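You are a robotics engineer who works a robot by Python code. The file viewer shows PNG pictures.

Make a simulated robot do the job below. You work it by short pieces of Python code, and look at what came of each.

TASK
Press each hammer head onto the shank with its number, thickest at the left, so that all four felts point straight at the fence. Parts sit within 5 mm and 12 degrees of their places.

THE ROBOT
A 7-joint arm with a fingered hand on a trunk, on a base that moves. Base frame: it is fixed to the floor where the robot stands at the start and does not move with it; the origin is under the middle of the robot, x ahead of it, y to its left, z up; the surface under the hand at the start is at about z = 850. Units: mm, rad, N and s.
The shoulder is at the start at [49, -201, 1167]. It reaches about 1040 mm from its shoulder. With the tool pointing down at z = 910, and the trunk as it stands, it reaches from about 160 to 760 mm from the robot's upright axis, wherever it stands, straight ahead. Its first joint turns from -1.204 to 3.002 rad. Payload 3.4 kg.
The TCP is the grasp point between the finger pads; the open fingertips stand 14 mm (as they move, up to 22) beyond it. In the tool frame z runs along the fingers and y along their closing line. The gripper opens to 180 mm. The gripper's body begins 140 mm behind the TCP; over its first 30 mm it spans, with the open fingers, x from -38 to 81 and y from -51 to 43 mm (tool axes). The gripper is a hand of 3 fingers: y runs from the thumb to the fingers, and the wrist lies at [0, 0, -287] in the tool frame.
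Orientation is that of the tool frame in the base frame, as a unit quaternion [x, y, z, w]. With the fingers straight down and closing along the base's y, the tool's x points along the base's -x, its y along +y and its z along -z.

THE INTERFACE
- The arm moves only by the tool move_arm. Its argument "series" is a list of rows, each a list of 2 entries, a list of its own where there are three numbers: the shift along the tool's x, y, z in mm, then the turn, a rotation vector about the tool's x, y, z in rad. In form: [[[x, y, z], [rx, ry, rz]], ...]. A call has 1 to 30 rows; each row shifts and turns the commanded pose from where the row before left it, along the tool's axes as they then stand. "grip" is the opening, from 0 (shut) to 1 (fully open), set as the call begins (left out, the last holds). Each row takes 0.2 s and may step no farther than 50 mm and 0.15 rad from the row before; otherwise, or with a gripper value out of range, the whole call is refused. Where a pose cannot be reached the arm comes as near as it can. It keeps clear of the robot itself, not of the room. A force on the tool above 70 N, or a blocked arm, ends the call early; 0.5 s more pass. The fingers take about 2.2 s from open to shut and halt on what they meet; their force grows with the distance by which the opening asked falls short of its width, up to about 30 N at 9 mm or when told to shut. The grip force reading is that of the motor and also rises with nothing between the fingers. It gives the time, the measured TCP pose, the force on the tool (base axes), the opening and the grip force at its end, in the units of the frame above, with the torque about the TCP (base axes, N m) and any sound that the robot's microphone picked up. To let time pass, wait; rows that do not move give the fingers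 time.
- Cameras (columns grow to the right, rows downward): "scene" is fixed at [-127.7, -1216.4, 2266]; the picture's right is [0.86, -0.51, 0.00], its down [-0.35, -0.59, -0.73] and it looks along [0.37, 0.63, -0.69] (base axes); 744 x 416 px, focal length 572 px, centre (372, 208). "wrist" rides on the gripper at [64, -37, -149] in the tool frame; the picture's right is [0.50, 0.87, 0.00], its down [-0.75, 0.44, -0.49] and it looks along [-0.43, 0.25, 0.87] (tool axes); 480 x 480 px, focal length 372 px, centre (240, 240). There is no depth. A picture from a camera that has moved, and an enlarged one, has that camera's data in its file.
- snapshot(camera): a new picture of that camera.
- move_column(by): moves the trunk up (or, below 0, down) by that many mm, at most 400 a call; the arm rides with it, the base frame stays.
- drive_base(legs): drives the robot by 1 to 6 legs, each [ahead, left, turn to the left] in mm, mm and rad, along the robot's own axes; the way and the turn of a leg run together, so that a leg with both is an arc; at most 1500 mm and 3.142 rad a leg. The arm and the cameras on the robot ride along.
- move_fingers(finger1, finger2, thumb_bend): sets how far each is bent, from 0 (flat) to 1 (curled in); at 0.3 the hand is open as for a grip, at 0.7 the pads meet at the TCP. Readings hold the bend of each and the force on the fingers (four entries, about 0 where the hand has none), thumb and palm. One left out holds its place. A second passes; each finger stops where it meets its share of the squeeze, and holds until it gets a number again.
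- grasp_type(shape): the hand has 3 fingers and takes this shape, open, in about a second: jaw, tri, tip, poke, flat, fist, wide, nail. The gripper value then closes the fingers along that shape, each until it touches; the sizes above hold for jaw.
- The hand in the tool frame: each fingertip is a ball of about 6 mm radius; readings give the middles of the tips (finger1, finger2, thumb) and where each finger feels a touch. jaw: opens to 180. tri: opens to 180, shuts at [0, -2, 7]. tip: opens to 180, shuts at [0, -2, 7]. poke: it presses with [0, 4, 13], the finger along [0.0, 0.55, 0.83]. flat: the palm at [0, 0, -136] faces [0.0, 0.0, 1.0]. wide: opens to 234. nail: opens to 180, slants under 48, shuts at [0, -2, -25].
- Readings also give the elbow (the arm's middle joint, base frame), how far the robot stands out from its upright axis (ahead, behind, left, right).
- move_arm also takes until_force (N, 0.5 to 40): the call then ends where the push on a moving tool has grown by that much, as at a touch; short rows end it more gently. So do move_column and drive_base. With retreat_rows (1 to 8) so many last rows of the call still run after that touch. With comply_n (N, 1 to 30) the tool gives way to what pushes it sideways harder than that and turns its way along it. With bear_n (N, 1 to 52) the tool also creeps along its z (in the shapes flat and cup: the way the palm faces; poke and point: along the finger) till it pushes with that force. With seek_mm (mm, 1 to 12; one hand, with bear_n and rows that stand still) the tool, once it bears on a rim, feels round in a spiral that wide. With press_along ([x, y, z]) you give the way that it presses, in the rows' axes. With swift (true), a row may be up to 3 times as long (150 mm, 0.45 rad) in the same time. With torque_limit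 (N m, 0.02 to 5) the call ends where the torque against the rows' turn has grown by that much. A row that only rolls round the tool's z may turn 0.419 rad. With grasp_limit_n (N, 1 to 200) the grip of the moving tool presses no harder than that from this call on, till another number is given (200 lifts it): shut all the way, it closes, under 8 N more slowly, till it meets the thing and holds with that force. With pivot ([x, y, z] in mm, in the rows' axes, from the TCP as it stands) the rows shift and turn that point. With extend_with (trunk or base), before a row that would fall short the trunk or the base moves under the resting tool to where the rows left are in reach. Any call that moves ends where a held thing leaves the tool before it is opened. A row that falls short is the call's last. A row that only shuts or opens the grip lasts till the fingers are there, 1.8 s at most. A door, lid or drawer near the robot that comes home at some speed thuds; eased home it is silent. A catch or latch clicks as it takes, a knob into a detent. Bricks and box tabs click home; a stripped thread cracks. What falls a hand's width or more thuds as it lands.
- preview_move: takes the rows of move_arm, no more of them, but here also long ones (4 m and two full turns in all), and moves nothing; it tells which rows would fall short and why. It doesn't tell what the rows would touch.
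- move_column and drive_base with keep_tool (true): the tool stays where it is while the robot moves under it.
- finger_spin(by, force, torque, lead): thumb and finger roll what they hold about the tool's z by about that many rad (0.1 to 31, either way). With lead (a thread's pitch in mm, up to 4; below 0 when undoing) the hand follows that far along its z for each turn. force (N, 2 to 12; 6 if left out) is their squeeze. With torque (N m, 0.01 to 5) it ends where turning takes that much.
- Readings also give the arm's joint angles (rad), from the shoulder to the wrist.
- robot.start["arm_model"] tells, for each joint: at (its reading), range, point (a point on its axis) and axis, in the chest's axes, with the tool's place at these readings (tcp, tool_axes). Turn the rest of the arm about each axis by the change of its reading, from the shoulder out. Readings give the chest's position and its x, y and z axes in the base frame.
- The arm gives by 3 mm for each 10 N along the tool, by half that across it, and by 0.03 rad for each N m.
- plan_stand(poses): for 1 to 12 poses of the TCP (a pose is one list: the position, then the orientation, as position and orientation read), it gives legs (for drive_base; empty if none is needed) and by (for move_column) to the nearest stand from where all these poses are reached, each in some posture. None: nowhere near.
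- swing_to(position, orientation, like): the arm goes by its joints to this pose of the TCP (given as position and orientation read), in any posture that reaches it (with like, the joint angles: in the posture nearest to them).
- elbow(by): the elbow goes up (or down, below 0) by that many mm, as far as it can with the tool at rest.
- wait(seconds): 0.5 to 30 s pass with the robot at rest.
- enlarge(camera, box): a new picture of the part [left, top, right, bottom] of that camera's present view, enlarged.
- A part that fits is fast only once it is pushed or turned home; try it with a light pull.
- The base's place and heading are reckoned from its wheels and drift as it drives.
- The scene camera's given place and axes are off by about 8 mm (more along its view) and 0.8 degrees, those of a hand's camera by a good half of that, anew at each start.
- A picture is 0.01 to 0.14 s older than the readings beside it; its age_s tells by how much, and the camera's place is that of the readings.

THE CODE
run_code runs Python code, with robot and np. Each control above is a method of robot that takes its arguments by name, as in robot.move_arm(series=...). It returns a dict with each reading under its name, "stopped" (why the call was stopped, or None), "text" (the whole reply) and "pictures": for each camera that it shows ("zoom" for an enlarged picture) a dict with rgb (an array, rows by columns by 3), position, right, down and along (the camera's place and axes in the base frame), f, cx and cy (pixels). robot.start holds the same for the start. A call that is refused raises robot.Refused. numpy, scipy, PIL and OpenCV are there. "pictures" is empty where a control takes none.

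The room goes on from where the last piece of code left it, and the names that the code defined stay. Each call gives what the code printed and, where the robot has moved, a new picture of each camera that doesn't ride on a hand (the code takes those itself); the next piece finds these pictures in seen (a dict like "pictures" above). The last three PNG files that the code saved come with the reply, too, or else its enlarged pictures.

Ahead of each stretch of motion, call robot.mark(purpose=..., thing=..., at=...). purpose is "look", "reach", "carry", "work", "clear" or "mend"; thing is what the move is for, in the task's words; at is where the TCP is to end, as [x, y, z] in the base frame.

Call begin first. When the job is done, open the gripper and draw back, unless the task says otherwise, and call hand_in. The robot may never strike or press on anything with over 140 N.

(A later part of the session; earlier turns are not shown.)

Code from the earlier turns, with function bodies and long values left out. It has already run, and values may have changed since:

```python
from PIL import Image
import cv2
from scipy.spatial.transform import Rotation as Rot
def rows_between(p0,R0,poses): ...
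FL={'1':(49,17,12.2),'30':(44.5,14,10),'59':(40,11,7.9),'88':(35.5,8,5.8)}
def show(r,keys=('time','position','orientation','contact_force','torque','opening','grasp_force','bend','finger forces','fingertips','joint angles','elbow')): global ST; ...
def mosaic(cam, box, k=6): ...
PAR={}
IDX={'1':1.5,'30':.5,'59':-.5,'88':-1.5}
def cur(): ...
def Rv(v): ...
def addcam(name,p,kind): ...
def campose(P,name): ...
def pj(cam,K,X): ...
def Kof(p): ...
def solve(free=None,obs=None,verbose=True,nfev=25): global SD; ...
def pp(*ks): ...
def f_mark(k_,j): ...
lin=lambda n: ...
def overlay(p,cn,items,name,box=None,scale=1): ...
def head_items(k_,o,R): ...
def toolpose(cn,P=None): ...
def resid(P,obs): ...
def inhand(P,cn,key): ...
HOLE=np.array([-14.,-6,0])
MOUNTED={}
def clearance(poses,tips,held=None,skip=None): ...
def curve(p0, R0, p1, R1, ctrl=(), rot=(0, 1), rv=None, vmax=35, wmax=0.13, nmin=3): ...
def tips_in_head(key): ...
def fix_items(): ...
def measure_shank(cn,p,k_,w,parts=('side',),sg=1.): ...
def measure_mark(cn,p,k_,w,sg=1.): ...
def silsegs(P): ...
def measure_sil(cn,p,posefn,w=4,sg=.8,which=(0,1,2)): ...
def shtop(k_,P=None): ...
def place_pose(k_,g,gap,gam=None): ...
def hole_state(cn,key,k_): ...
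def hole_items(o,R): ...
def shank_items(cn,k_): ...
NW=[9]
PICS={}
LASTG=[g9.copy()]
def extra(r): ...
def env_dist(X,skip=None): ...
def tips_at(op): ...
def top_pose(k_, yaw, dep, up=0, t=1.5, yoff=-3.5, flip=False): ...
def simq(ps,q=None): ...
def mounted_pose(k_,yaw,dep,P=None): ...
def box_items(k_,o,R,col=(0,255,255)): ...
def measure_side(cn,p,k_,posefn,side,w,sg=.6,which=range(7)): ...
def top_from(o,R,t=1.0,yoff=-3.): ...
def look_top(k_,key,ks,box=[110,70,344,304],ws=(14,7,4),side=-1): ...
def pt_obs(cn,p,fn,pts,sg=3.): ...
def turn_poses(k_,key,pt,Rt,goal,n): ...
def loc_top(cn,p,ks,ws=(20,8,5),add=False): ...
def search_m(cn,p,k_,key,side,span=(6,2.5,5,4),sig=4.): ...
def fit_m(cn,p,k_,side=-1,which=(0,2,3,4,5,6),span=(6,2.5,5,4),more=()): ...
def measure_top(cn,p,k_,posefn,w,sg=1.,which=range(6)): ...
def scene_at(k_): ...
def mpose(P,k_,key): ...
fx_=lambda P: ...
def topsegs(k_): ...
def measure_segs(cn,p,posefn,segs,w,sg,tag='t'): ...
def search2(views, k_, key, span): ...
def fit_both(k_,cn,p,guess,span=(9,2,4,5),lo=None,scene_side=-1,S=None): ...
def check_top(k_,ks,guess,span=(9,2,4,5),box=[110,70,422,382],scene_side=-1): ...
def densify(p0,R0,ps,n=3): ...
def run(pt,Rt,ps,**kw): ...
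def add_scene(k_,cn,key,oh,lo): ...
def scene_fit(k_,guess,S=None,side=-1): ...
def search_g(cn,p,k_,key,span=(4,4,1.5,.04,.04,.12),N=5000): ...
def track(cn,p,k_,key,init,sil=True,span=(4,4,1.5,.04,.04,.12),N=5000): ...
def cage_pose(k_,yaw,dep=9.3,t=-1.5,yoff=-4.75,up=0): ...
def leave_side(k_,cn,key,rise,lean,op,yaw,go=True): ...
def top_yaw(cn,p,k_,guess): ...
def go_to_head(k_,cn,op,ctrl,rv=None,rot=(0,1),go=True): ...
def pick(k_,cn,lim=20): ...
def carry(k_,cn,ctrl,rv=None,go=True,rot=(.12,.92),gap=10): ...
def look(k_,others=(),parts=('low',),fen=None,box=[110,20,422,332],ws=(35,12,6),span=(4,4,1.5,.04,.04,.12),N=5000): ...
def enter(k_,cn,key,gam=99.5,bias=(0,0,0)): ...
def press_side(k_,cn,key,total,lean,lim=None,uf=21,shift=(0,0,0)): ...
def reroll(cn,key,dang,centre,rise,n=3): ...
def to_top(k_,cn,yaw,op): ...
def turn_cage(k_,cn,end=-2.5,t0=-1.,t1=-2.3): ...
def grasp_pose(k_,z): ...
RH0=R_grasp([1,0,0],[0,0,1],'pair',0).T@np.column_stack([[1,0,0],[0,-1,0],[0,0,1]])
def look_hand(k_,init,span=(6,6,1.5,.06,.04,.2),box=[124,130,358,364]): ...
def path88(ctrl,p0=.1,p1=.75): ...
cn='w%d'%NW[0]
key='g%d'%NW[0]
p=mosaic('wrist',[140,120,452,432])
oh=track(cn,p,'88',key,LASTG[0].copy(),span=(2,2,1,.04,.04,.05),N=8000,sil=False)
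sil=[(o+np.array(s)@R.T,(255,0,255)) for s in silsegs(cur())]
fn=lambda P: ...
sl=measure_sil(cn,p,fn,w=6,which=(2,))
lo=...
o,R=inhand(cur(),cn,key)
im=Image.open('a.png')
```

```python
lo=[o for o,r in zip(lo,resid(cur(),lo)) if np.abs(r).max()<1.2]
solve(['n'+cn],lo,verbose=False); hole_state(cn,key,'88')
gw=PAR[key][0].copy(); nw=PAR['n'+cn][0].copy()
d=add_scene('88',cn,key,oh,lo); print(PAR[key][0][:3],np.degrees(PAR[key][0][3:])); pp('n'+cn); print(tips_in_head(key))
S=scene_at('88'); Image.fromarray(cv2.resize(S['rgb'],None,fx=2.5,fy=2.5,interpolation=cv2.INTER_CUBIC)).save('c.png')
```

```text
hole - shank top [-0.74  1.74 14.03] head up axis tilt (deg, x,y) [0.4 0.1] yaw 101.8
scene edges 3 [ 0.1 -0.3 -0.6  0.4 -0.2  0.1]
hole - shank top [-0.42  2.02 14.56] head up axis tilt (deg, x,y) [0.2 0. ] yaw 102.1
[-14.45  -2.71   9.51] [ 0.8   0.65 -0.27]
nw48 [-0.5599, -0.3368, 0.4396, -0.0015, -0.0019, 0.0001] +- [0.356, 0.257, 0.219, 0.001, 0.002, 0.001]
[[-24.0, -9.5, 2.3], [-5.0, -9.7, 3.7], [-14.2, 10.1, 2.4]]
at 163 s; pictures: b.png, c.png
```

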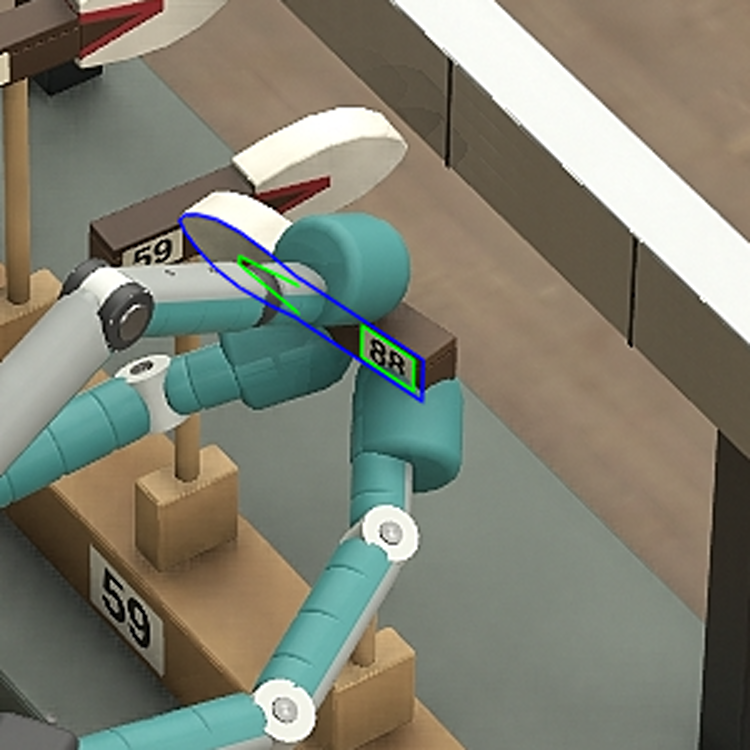

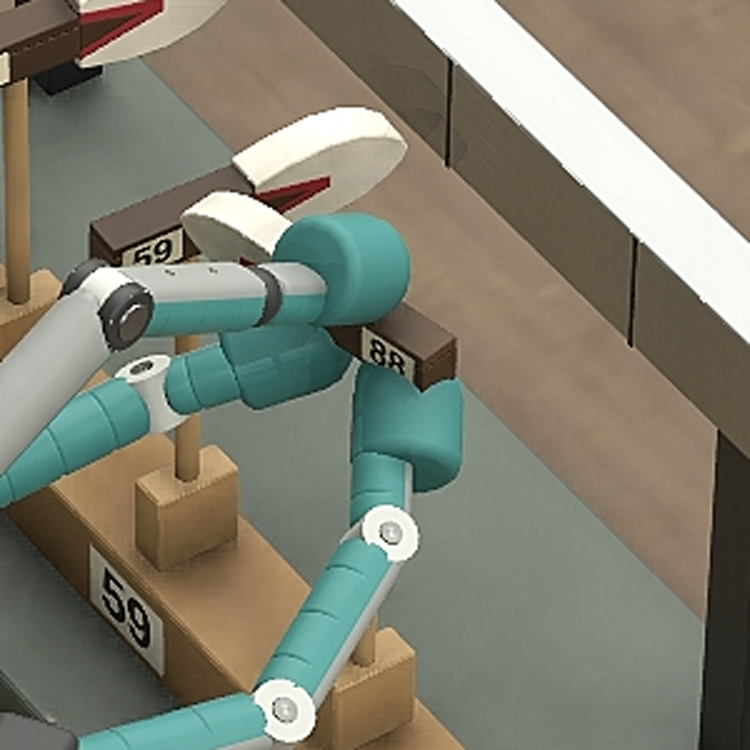

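```python
robot.mark(purpose='carry',thing='hammer head 88',at=[float(x) for x in place_pose('88',PAR[key][0],-2.,gam=100.5)[0]])
r=enter('88',cn,key,gam=100.5)
def look88(span=(2,2,1.5,.06,.05,.08),scene=True,box=[140,120,452,432]):
    NW[0]+=1; cn='w%d'%NW[0]; key='g%d'%NW[0]; p=mosaic('wrist',box); addcam(cn,p,'wrist'); PICS[cn]=p
    oh=track(cn,p,'88',key,LASTG[0].copy(),span=span,N=15000,sil=False); LASTG[0]=PAR[key][0].copy()
    for w in (24,10,5):
        lo=measure_shank(cn,p,'88',w,('low',))
        for j in ('59','30','1'): lo+=measure_shank(cn,p,j,w,('low',))
        for j in IDX:
            X=f_mark(j,0)(cur()); cam=campose(cur(),cn); uv=pj(cam,Kof(p),X)
            if 0<uv[0]<p['rgb'].shape[1] and 0<uv[1]<p['rgb'].shape[0]: lo+=measure_mark(cn,p,j,w+8)
        solve(['n'+cn],lo,verbose=False)
    print([(o[0],float(np.abs(r).max().round(1))) for o,r in zip(lo,resid(cur(),lo))])
    lo=[o for o,r in zip(lo,resid(cur(),lo)) if np.abs(r).max()<1.5]; solve(['n'+cn],lo,verbose=False); pp('n'+cn)
    hole_state(cn,key,'88')
    if scene: add_scene('88',cn,key,oh,lo)
    print('tips',tips_in_head(key)); o,R=inhand(cur(),cn,key)
    overlay(p,cn,head_items('88',o,R)+fix_items()+hole_items(o,R)+shank_items(cn,'88'),'a.png',scale=.55)
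    return cn,key,oh,lo
cn,key,oh,lo=look88()
```

```text
move [  0.32  -1.78 -11.6 ] [ 0.04 -0.23 -1.57]
stopped: stopped in row 12: the force on the tool changed by as much as was asked; the commanded pose now lies on the row's line, as far along as the tool got
  time 166.4
  position [556.8, -75.1, 991.3]
  orientation [0.562, -0.436, 0.43, -0.556]
  contact_force [0.8, -0.1, 1.3]
  torque [0.02, 0.02, -0.02]
  opening 15.2
  grasp_force 2.9
  bend [0.69, 0.69, 0.66]
  finger forces [0.6, 1.2, 0.0, 0.0, 3.3, 0.1]
  fingertips [[7.4, 5.5, 6.0], [-7.9, 6.2, 5.8], [0.1, -15.0, 7.4]]
  joint angles [1.126, 1.201, -2.117, 1.71, -1.377, -0.993, -0.386]
  elbow [122.8, -325.6, 1259.5]
[]
g49 edges 6 rms 0.28 pos [-13.9   -3.81   9.67] rot(a,h,n) [ 1.52  0.83 -1.18]
[('sh88low', 0.1), ('sh59low', 0.3), ('sh59low', 0.6), ('sh30low', 0.1), ('sh30low', 0.0), ('sh1low', 0.5), ('sh1low', 0.4), ('mk30', 0.1), ('mk88', 0.1)]
nw49 [-0.0125, -0.4873, 0.8526, 0.0011, 0.0001, -0.0003] +- [0.698, 0.39, 0.3, 0.001, 0.002, 0.001]
hole - shank top [-0.09  0.16 -1.85] head up axis tilt (deg, x,y) [-1.   0.8] yaw 100.3
scene edges 3 [ 0.1  0.1 -0.9  0.3 -0.4 -0.3]
hole - shank top [-0.18  0.07 -2.36] head up axis tilt (deg, x,y) [-1.2  0.8] yaw 100.2
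tips [[-21.1, -9.7, 3.5], [-5.8, -10.1, 4.0], [-14.2, 10.9, 1.6]]
at 166 s; pictures: scene, b.png, a.png
```

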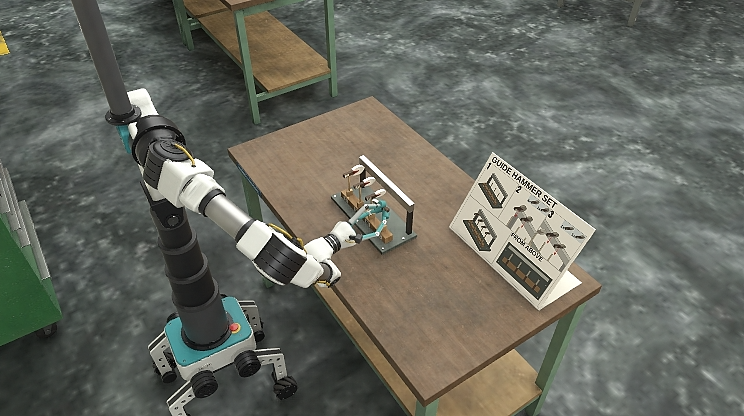

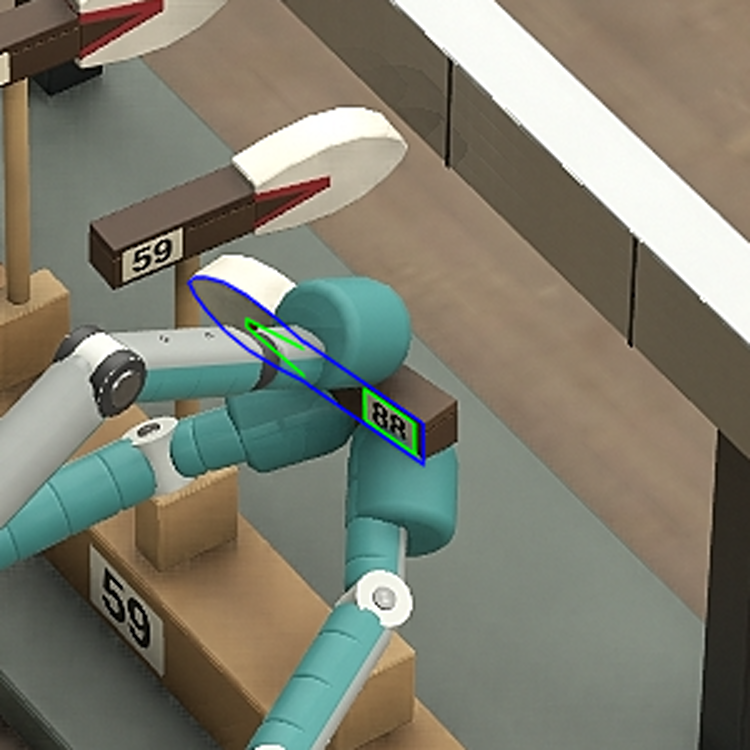

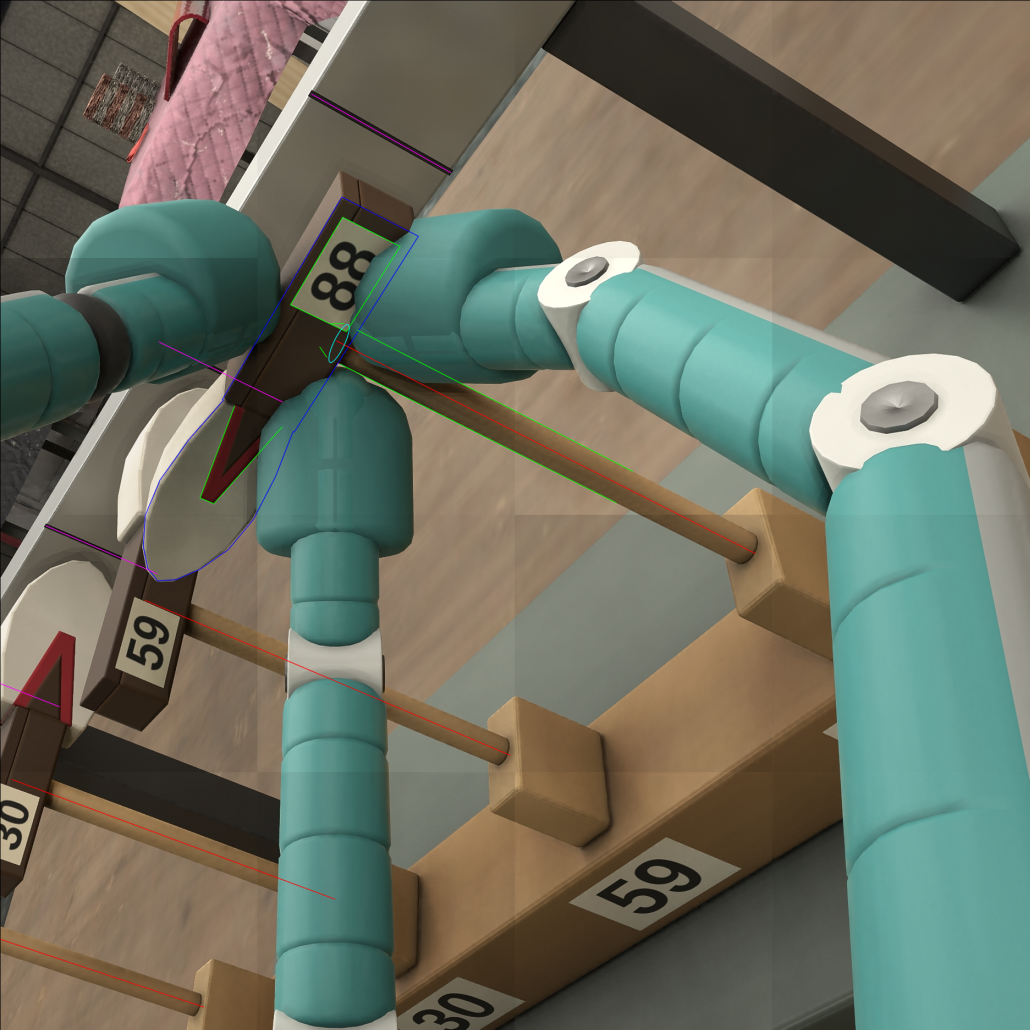

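```python
g=PAR[key][0]; Rh=RH0@Rv(g[3:])
for op in (15,18,19,20,22,26,40,50):
    T=np.array(tips_at(op)); print(op,T.round(1).tolist(),((T-g[:3])@Rh).round(1).tolist())
print(ST['text'])
```

```text
15 [[11.7, 6.8, 7.0], [-11.7, 6.8, 7.0], [0.0, -13.5, 7.0]] [[-25.3, -11.1, 2.5], [-2.0, -10.6, 2.9], [-14.1, 9.4, 2.1]]
18 [[13.0, 7.5, 7.0], [-13.0, 7.5, 7.0], [0.0, -15.0, 7.0]] [[-26.6, -11.8, 2.5], [-0.7, -11.3, 2.9], [-14.1, 10.9, 2.0]]
19 [[13.4, 7.8, 7.0], [-13.4, 7.8, 7.0], [0.0, -15.5, 7.0]] [[-27.1, -12.1, 2.5], [-0.2, -11.5, 2.9], [-14.1, 11.4, 2.0]]
20 [[13.9, 8.0, 7.0], [-13.9, 8.0, 7.0], [0.0, -16.0, 7.0]] [[-27.5, -12.4, 2.5], [0.2, -11.8, 2.9], [-14.1, 11.9, 2.0]]
22 [[14.7, 8.5, 7.0], [-14.7, 8.5, 7.0], [0.0, -17.0, 7.0]] [[-28.3, -12.9, 2.5], [1.1, -12.3, 3.0], [-14.2, 12.9, 2.0]]
26 [[16.5, 9.5, 7.0], [-16.5, 9.5, 7.0], [0.0, -19.0, 7.0]] [[-30.1, -13.9, 2.5], [2.8, -13.2, 3.0], [-14.2, 14.9, 1.9]]
40 [[22.5, 13.0, 7.0], [-22.5, 13.0, 7.0], [0.0, -26.0, 7.0]] [[-36.0, -17.5, 2.5], [9.0, -16.6, 3.2], [-14.3, 21.9, 1.7]]
50 [[26.8, 15.5, 7.0], [-26.8, 15.5, 7.0], [0.0, -31.0, 7.0]] [[-40.3, -20.1, 2.5], [13.4, -19.0, 3.4], [-14.4, 26.9, 1.5]]
time: 166.4
position: [556.8, -75.1, 991.3]
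orientation: [0.562, -0.436, 0.43, -0.556]
contact_force: [0.8, -0.1, 1.3]
torque: [0.02, 0.02, -0.02]
opening: 15.2
grasp_force: 2.9
shape: jaw
bend: [0.69, 0.69, 0.66]
finger forces: [0.6, 1.2, 0.0, 0.0, 3.3, 0.1]
fingertips: [[7.4, 5.5, 6.0], [-7.9, 6.2, 5.8], [0.1, -15.0, 7.4]]
touch: [[8.0, 2.4, 5.9], [-7.8, 2.3, 5.9], [0.0, -9.7, 7.4]]
joint angles: [1.126, 1.201, -2.117, 1.71, -1.377, -0.993, -0.386]
elbow: [122.8, -325.6, 1259.5]
joints allow a turn about the tool's z of: [3.316, -2.618]
trunk travel left (down, up): [-453.0, 89.0]
robot x, y, heading: [-40.3, 221.8, 0.004]
stands out: [613.0, 278.0, 252.0, 634.0]
chest position: [-36.4, 215.7, 1345.9]
chest axes: [[1.0, 0.0004, -0.0059], [-0.0003, 1.0, 0.0056], [0.0059, -0.0056, 1.0]]
stopped in row 12: the force on the tool changed by as much as was asked; the commanded pose now lies on the row's line, as far along as the tool got
at 166 s; pictures: none, as the robot has not moved
```

```python
pt,Rt=toolpose(cn)
robot.mark(purpose='work',thing='hammer head 88',at=[float(x) for x in pt-[0,0,10]])
ps=[(pt-[0,0,z],Rt) for z in (1.4,2.6,3.4)]
r=robot.move_arm(series=rows_between(pt,Rt,ps),grip=19/180); show(r); extra(r); print(ST['touch'])
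cn,key,oh,lo=look88(span=(2,3,1.5,.08,.06,.15))
```

```text
stopped: None
  time 167.6
  position [557.1, -75.2, 987.3]
  orientation [0.562, -0.436, 0.43, -0.556]
  contact_force [-1.0, -0.4, 3.3]
  torque [0.0, -0.04, -0.03]
  opening 19.1
  grasp_force 0.1
  bend [0.68, 0.68, 0.65]
  finger forces [0.0, 0.0, 0.0, 0.0, 2.2, 0.0]
  fingertips [[9.3, 7.2, 5.5], [-8.5, 5.8, 5.5], [-0.4, -18.2, 9.0]]
  joint angles [1.119, 1.194, -2.117, 1.7, -1.381, -0.998, -0.379]
  elbow [121.7, -327.2, 1259.9]
[]
[None, None, [-0.2, -13.8, 7.3]]
g50 edges 7 rms 0.21 pos [-14.41  -7.54   9.6 ] rot(a,h,n) [-2.03  0.91  0.1 ]
[('sh88low', 0.2), ('sh59low', 0.4), ('sh59low', 0.7), ('sh30low', 0.1), ('sh30low', 0.2), ('sh1low', 0.4), ('sh1low', 0.3), ('mk30', 0.0), ('mk88', 0.1)]
nw50 [-0.065, 0.0715, 0.1008, -0.0, 0.0, 0.0007] +- [0.698, 0.387, 0.294, 0.001, 0.002, 0.001]
hole - shank top [-0.12  0.15 -2.82] head up axis tilt (deg, x,y) [2.7 0.5] yaw 100.2
scene edges 4 [-0.5 -0.5 -0.2 -0.6 -1.3  0.2  0.3 -0.4]
hole - shank top [-0.28  0.06 -2.54] head up axis tilt (deg, x,y) [3.1 0.6] yaw 100.1
tips [[-23.8, -14.8, 3.0], [-6.0, -13.5, 3.4], [-14.0, 10.7, 0.7]]
at 168 s; pictures: scene, b.png, a.png
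```

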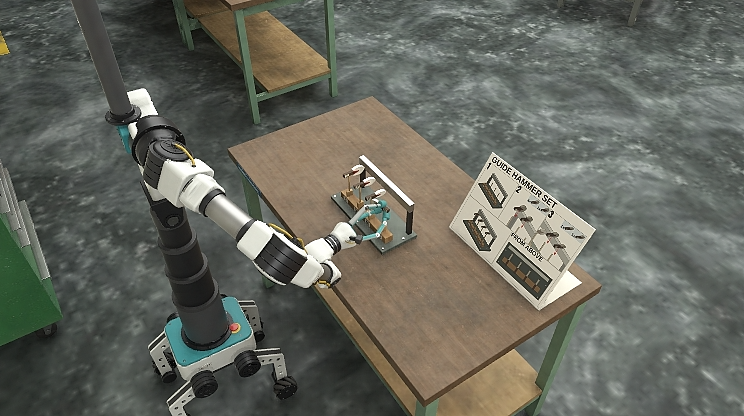

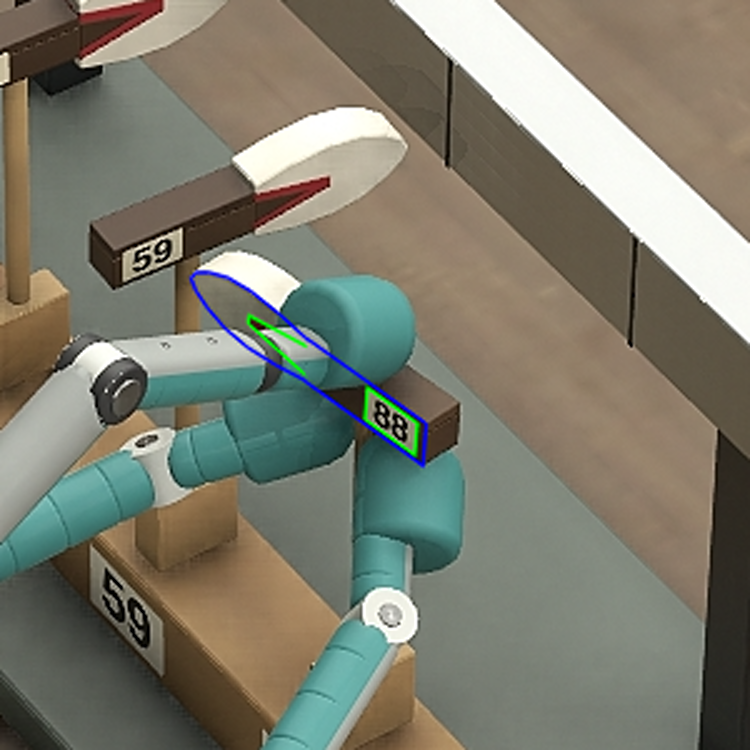

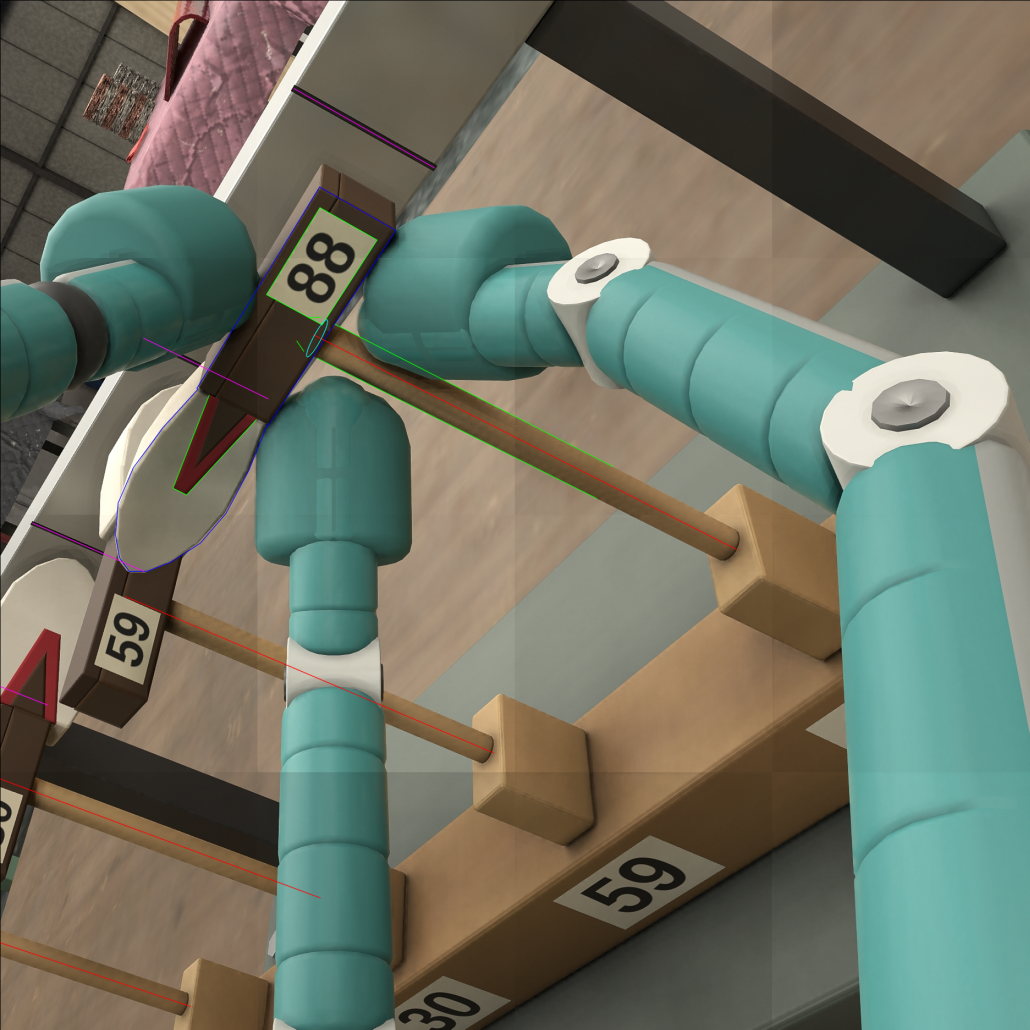

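```python
def press88(cn,down,back,uf,side=0,**kw):
    pt,Rt=toolpose(cn); zt=Rt[:,2]*[1,1,0]; zt/=np.linalg.norm(zt); e=np.cross([0,0,1.],zt)
    n=int(np.ceil(down/1.6)); ps=[(pt-[0,0,down*t]-zt*back*min(1,t*1.15)+e*side*t,Rt) for t in lin(n)]; ps+=[ps[-1]]*2
    r=robot.move_arm(series=rows_between(pt,Rt,ps),until_force=uf,**kw); show(r); extra(r); print(ST.get('touch')); return r
r=press88(cn,6.0,3.0,10,grasp_limit_n=200)
cn,key,oh,lo=look88(span=(2,5,3,.1,.06,.15))
```

```text
stopped: None
  time 169.5
  position [554.8, -76.6, 986.9]
  orientation [0.56, -0.434, 0.432, -0.558]
  contact_force [-2.9, -0.3, 8.0]
  torque [0.03, -0.08, -0.01]
  opening 19.1
  grasp_force 0.1
  bend [0.68, 0.68, 0.65]
  finger forces [0.0, 0.0, 0.0, 0.1, 8.1, 0.0]
  fingertips [[9.3, 7.2, 5.5], [-8.5, 5.8, 5.5], [-0.6, -18.2, 7.3]]
  joint angles [1.107, 1.189, -2.117, 1.691, -1.388, -1.014, -0.372]
  elbow [128.1, -325.4, 1256.3]
['mean force: [-2.04, -0.64, 6.65]']
[None, None, [-0.2, -13.5, 8.5]]
g51 edges 7 rms 0.3 pos [-13.92  -8.15  11.  ] rot(a,h,n) [14.64  0.84 -2.6 ]
[('sh88low', 0.1), ('sh59low', 0.2), ('sh59low', 0.7), ('sh30low', 0.2), ('sh30low', 0.2), ('sh1low', 0.5), ('sh1low', 0.5), ('mk30', 0.1), ('mk88', 0.2)]
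nw51 [-0.3082, -0.2062, 1.4302, 0.0006, -0.0006, -0.0006] +- [0.698, 0.39, 0.291, 0.001, 0.002, 0.001]
hole - shank top [-0.2   0.06 -3.57] head up axis tilt (deg, x,y) [-14.4  -1.1] yaw 99.9
scene edges 4 [-0.5 -0.6 -0.7 -0.4 -0.9  0.  -0.2 -0.2]
hole - shank top [-0.21  0.08 -3.38] head up axis tilt (deg, x,y) [-14.3  -1.1] yaw 99.9
tips [[-22.7, -14.5, 9.0], [-4.9, -12.3, 8.8], [-13.8, 10.0, 1.0]]
at 169 s; pictures: scene, b.png, a.png
```

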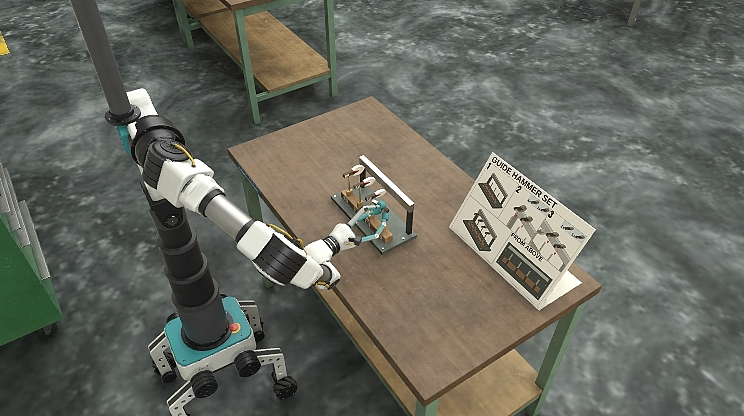

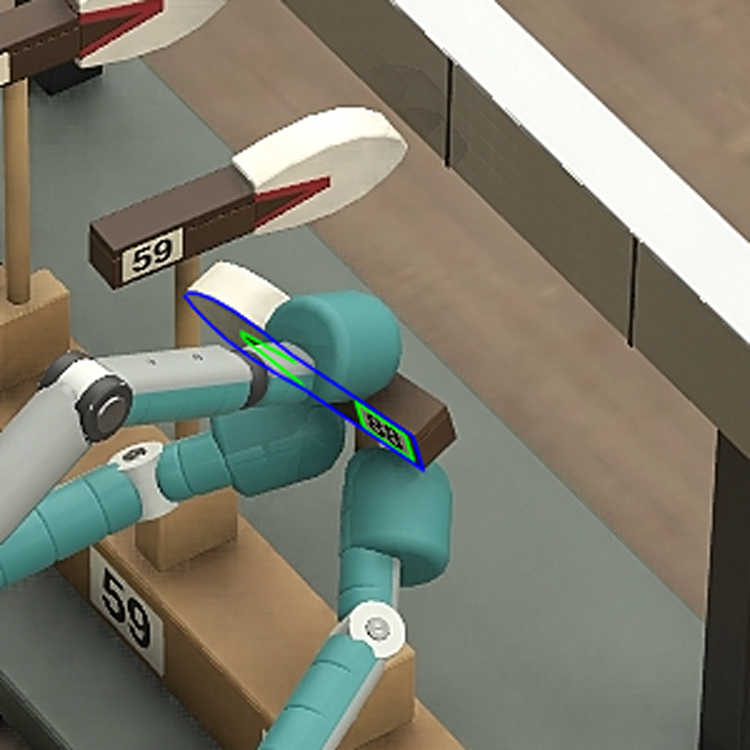

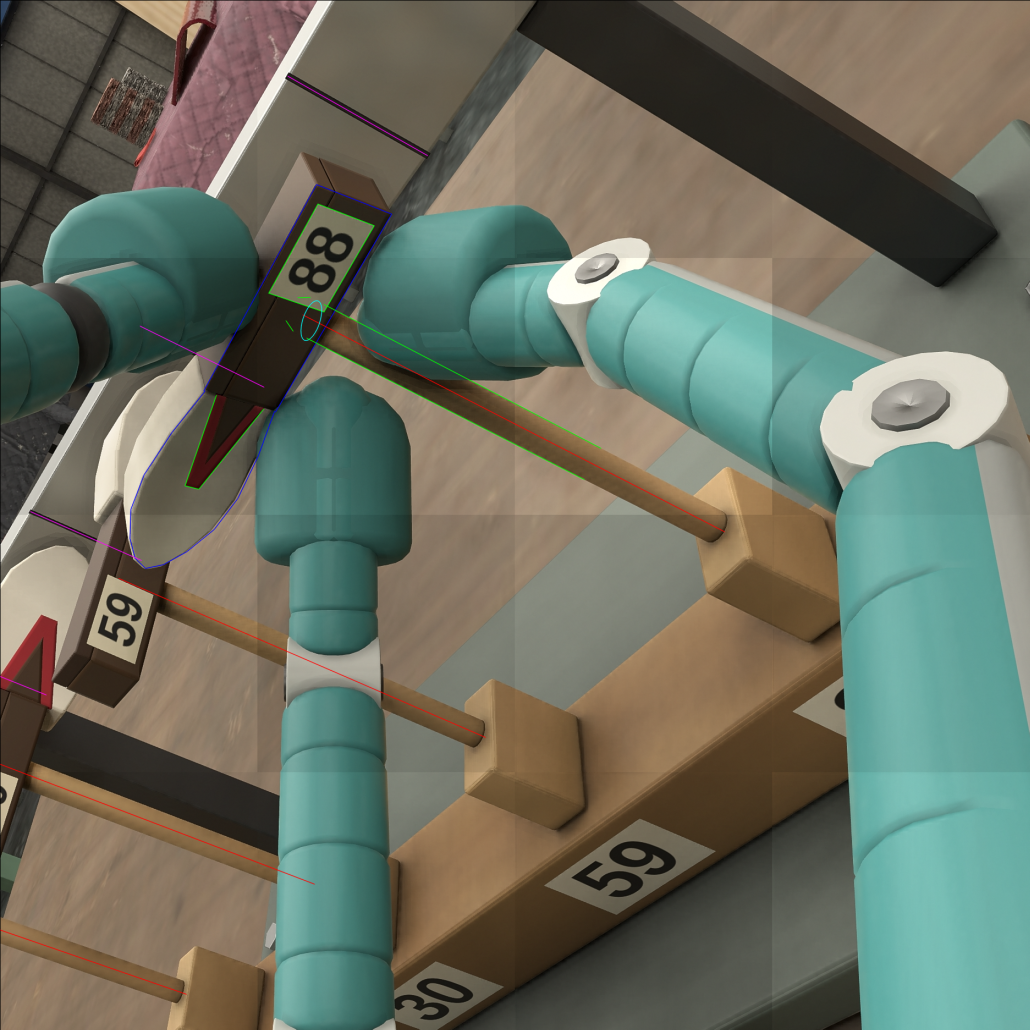

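```python
pt,Rt=toolpose(cn); zt=Rt[:,2]*[1,1,0]; zt/=np.linalg.norm(zt)
robot.mark(purpose='mend',thing='hammer head 88',at=[float(x) for x in pt+zt*4])
ps=[(pt+zt*a+[0,0,b],Rt) for a,b in ((1.0,.5),(2.4,.8),(3.5,.6))]; ps+=[ps[-1]]*2
r=robot.move_arm(series=rows_between(pt,Rt,ps)); show(r); extra(r); print(ST.get('touch'))
LASTG[0]=np.array([-13.9,-8.0,9.0,np.radians(2),np.radians(.9),np.radians(-1.5)])
cn,key,oh,lo=look88(span=(2,3,3,.2,.06,.15))
```

```text
stopped: None
  time 170.6
  position [557.3, -74.6, 987.6]
  orientation [0.56, -0.434, 0.432, -0.558]
  contact_force [-0.8, 0.8, 9.4]
  torque [0.03, -0.08, 0.02]
  opening 18.8
  grasp_force 0.0
  bend [0.68, 0.68, 0.65]
  finger forces [0.0, 0.1, 0.0, 0.1, 9.3, 0.1]
  fingertips [[9.3, 7.2, 5.5], [-8.5, 5.8, 5.5], [0.1, -16.1, 7.1]]
  joint angles [1.11, 1.185, -2.112, 1.684, -1.386, -1.009, -0.368]
  elbow [123.9, -325.5, 1257.2]
['mean force: [-1.83, -0.67, 9.25]']
[None, None, [-0.9, -13.3, 7.0]]
g52 edges 7 rms 0.23 pos [-14.35  -6.67   8.59] rot(a,h,n) [-0.17  0.61  0.43]
[('sh88low', 0.2), ('sh59low', 0.5), ('sh59low', 0.8), ('sh30low', 0.5), ('sh30low', 0.2), ('sh1low', 0.3), ('sh1low', 0.5), ('mk30', 0.0), ('mk88', 0.2)]
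nw52 [-0.5462, 0.5351, 0.9792, 0.0003, -0.0006, 0.0002] +- [0.698, 0.388, 0.289, 0.001, 0.002, 0.001]
hole - shank top [-0.2   0.07 -6.08] head up axis tilt (deg, x,y) [ 0.4 -0.5] yaw 100.5
scene edges 4 [-0.4 -0.6 -1.  -0.1 -1.7  1.1  0.1  0.2]
hole - shank top [-0.29  0.02 -4.47] head up axis tilt (deg, x,y) [ 0.5 -0.5] yaw 100.4
tips [[-23.8, -13.7, 2.7], [-6.0, -12.4, 2.9], [-14.4, 9.5, 1.3]]
at 171 s; pictures: scene, b.png, a.png
```

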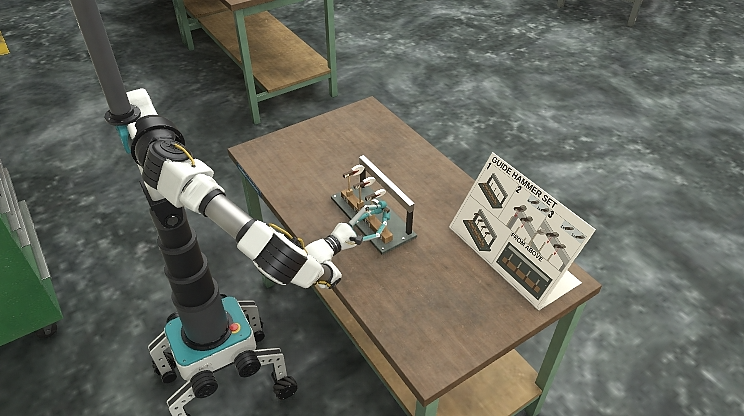

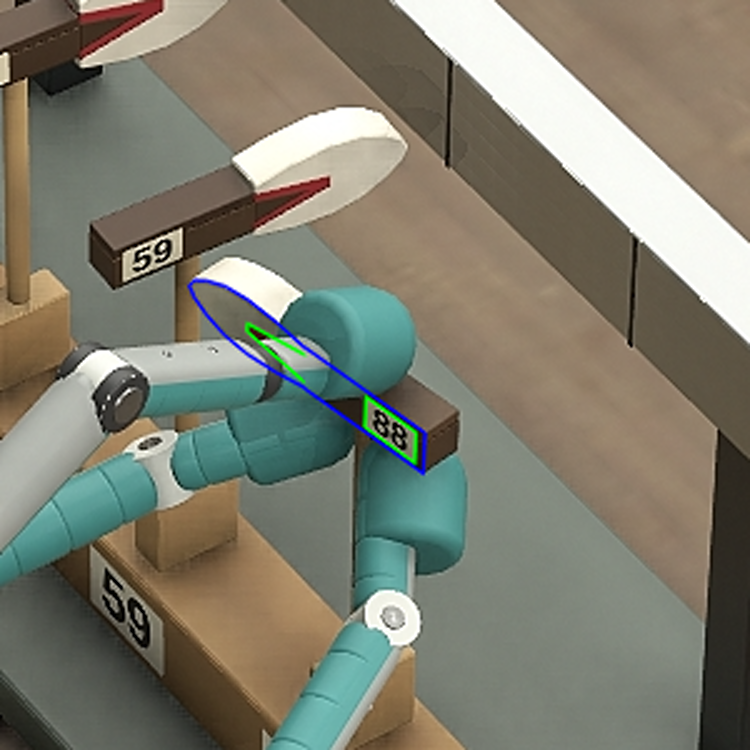

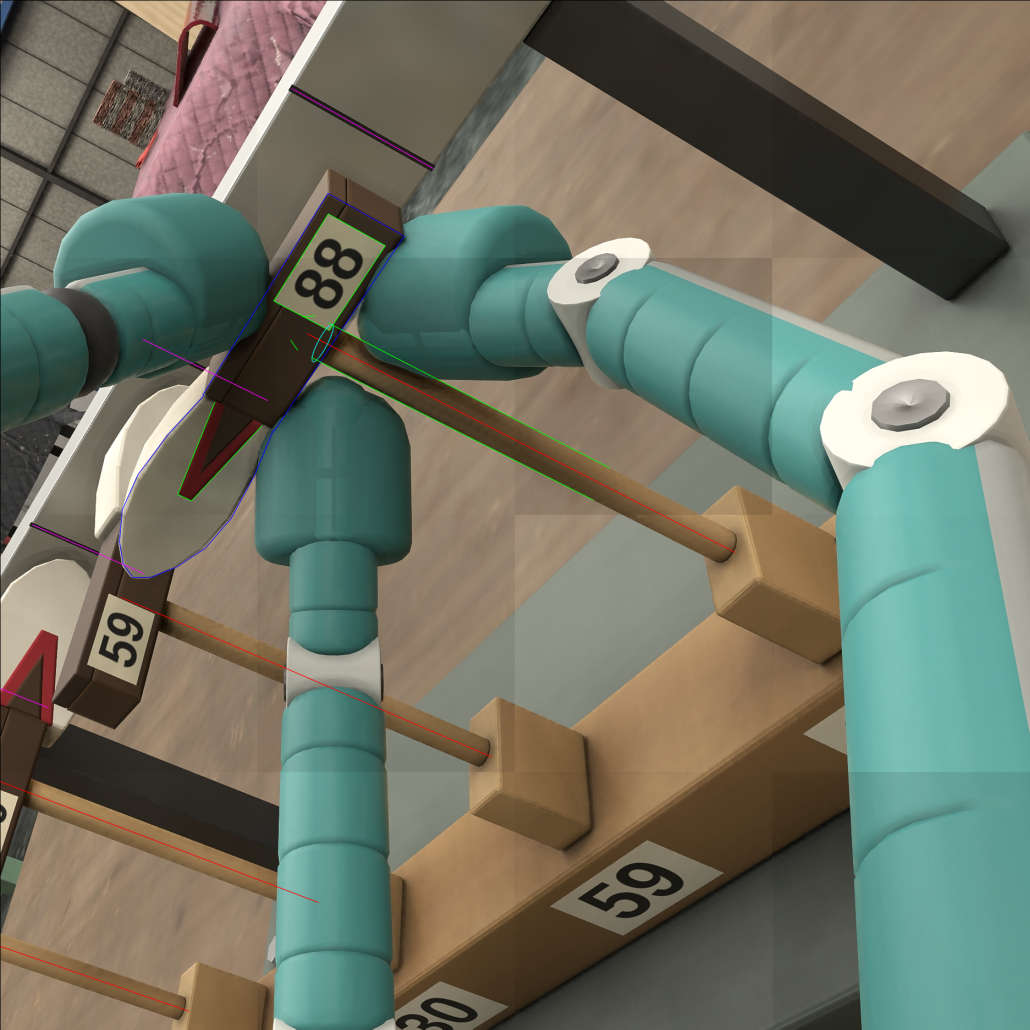

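```python
pt,Rt=toolpose(cn); robot.mark(purpose='work',thing='hammer head 88',at=[float(x) for x in pt-[0,0,5]])
r=press88(cn,11.0,0.0,13)
cn,key,oh,lo=look88(span=(2,3,3,.2,.06,.15))
```

```text
stopped: None
  time 173.1
  position [556.6, -75.7, 979.6]
  orientation [-0.557, 0.433, -0.435, 0.56]
  contact_force [-2.7, -1.1, 16.2]
  torque [0.1, -0.15, 0.01]
  opening 19.8
  grasp_force 0.1
  bend [0.68, 0.68, 0.65]
  finger forces [0.0, 0.0, 0.1, 0.0, 16.3, 0.0]
  fingertips [[9.3, 7.2, 5.5], [-9.8, 5.7, 6.5], [0.2, -18.5, 7.7]]
  joint angles [1.089, 1.164, -2.108, 1.655, -1.391, -1.031, -0.356]
  elbow [130.2, -323.6, 1250.5]
['mean force: [-2.46, -1.46, 15.28]', 'heard: snap']
[None, None, [-0.5, -16.1, 7.7]]
g53 edges 7 rms 0.21 pos [-14.24  -9.64   9.08] rot(a,h,n) [1.74 0.38 0.5 ]
[('sh88low', 4.2), ('sh88low', 1.1), ('sh59low', 0.4), ('sh59low', 1.2), ('sh30low', 0.2), ('sh30low', 0.2), ('sh1low', 0.7), ('sh1low', 0.0), ('mk30', 0.3), ('mk88', 0.3)]
nw53 [0.0942, -0.3853, 0.3566, -0.0013, -0.0007, -0.0006] +- [0.697, 0.389, 0.279, 0.001, 0.002, 0.001]
hole - shank top [ -0.02   0.19 -10.87] head up axis tilt (deg, x,y) [-1.7 -1. ] yaw 100.6
scene edges 4 [-0.6 -0.8 -0.6  0.1 -0.7 -0.2 -0.1  0.5]
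hole - shank top [-0.04  0.2  -9.52] head up axis tilt (deg, x,y) [-1.6 -1. ] yaw 100.6
tips [[-23.7, -16.5, 3.9], [-4.6, -15.2, 3.0], [-14.4, 9.0, 1.1]]
at 173 s; pictures: scene, b.png, a.png
```

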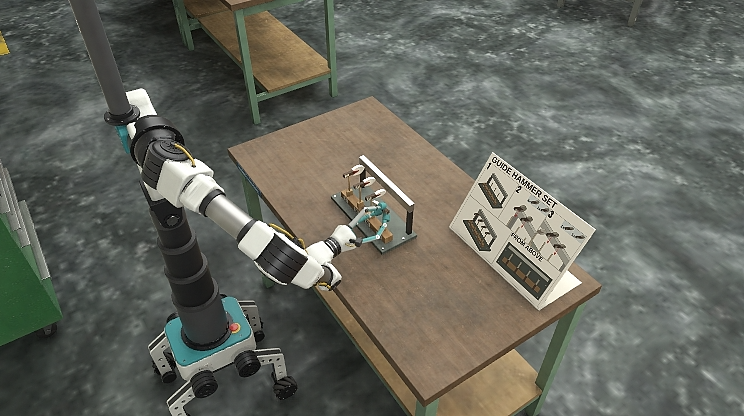

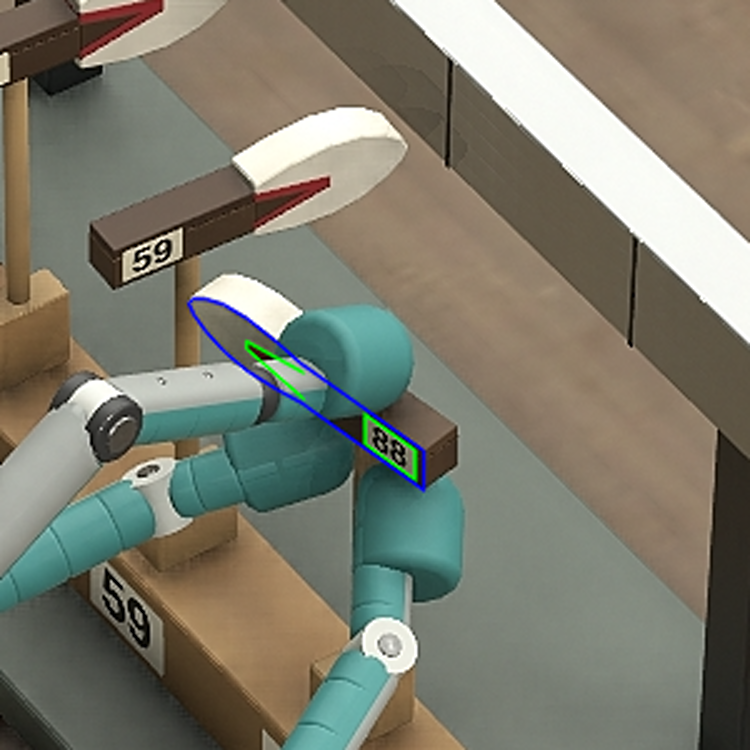

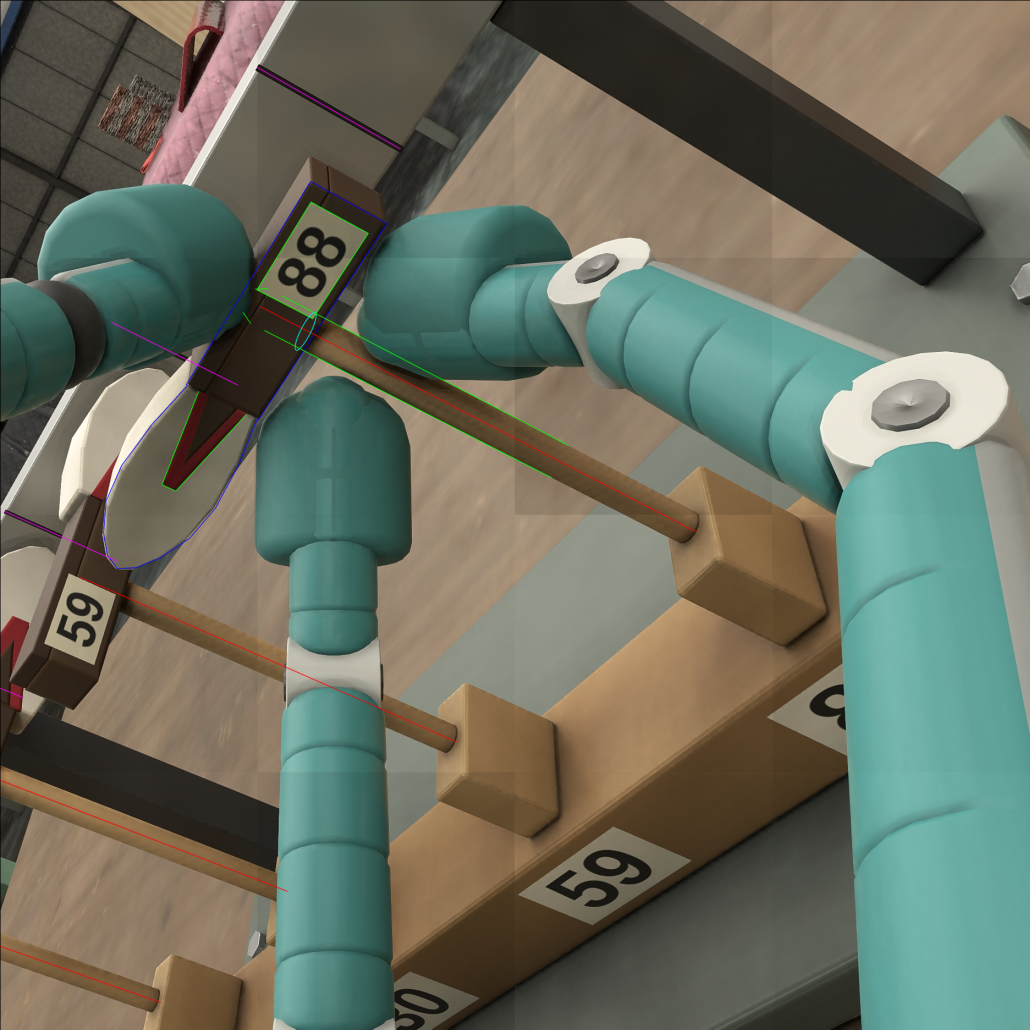

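```python
pt,Rt=toolpose(cn); k_='88'; yaw=100.6; MOUNTED['88']=(yaw,9.3)
pT,RT=cage_pose(k_,yaw,up=34); print(Rt.round(2),RT.round(2),np.degrees(Rot.from_matrix(Rt.T@RT).as_rotvec()),sep='\n')
op=46; zt=Rt[:,2]*[1,1,0]; zt/=np.linalg.norm(zt)
p1=pt+[0,0,1.5]; R1=Rt; pb=p1-zt*34+[0,0,2]
o,R=inhand(cur(),cn,key)
print('open tips in head',[((p1+R1@np.array(t)-o)@R).round(1).tolist() for t in tips_at(op)])
ps1=[(p1-zt*5,R1),(p1-zt*18+[0,0,1],R1),(pb,R1)]
ps2=curve(pb,R1,pT,RT,ctrl=[pb+[-24,-4,15],pT+[-48,10,38]],rot=(.05,1))
print(len(ps1+ps2),clearance(ps1,tips_at(op)),clearance(densify(pb,R1,ps2),tips_at(op)),simq(ps1+ps2+[cage_pose(k_,y) for y in np.linspace(yaw,-4,12)]))
print(robot.preview_move(series=rows_between(p1,R1,ps1+ps2+[cage_pose(k_,yaw),cage_pose(k_,yaw/2),cage_pose(k_,-4)]))['text'])
print(FL['88'],FL['59'])
```

```text
[[ 0.25  0.    0.97]
 [-0.97  0.    0.25]
 [-0.   -1.    0.  ]]
[[ 0.24 -0.97 -0.  ]
 [-0.97 -0.24 -0.  ]
 [-0.    0.   -1.  ]]
[-90.25   0.32   0.25]
open tips in head [[-39.6, -22.2, 2.4], [10.7, -22.6, 2.8], [-14.1, 21.0, 1.5]]
18 {'head88': 8, 'shank88': 10, 'head59': 30, 'shank59': 31} {'head88': 22, 'shank88': 29, 'fence': 34, 'head59': 42} (array([ 1.86,  0.77, -2.17,  1.66,  1.76, -1.17, -0.77]), np.float64(0.21))
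every row is in reach
fingertips at the last pose, as now bent (base frame): [[557.0, -61.0, 978.0], [576.0, -62.0, 978.0], [566.0, -87.0, 976.0]]
(35.5, 8, 5.8) (40, 11, 7.9)
at 173 s; pictures: scene
```

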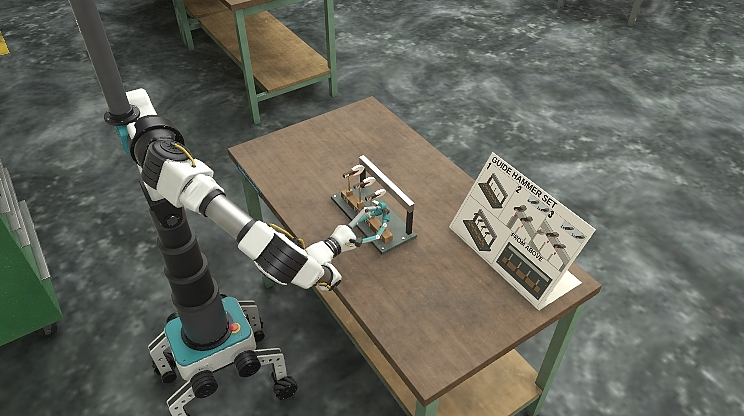

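```python
un=[(pt+[0,0,10.4*t]+np.array([-.6,-.3,0])*t,Rt) for t in (.4,.8,1)]
rows=rows_between(pt,Rt,un)+rows_between(p1,R1,ps1+ps2)
robot.mark(purpose='reach',thing='hammer head 88',at=[float(x) for x in cage_pose(k_,yaw)[0]])
r=robot.move_arm(series=rows,grip=op/180); show(r); extra(r); print(pT)
cn,p=check_top('88',(),[yaw,9.3,0,0],span=(4,1.5,3,3),box=[84,20,396,332],scene_side=1)
```

```text
stopped: None
  time 177.9
  position [561.7, -74.9, 1027.5]
  orientation [0.789, -0.615, -0.007, 0.009]
  contact_force [-0.2, 0.6, 0.4]
  torque [0.02, 0.0, 0.02]
  opening 46.4
  grasp_force 0.2
  bend [0.6, 0.6, 0.6]
  finger forces [0.0, 0.0, 0.0, 0.1, 0.1, 0.0]
  fingertips [[25.1, 14.2, 7.0], [-25.5, 14.6, 7.1], [0.0, -29.5, 7.0]]
  joint angles [1.806, 0.848, -1.979, 1.7, 1.703, -1.34, -2.583]
  elbow [253.8, -246.4, 1402.6]
[]
[ 561.56  -72.41 1027.93]
w54 [('mk88', 0.2), ('scr', 0.4)]
nw54 [-0.6215, -0.1133, -0.1354, -0.0013, -0.0011, 0.0006] +- [0.511, 0.543, 0.722, 0.001, 0.002, 0.002]
score 10.7 edges 17 rms 1.04 m88 [100.7599, 8.615, -0.7097, 3.0415] +- [0.117, 0.157, 0.32, 0.347]
tips in head [[-39.9, 33.0, 17.7], [10.7, 33.7, 17.9], [-14.9, 30.1, -26.0]] tool [ 561.28  -72.95 1028.18] hand yaw 100.6
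at 178 s; pictures: scene, a.png, b.png
```

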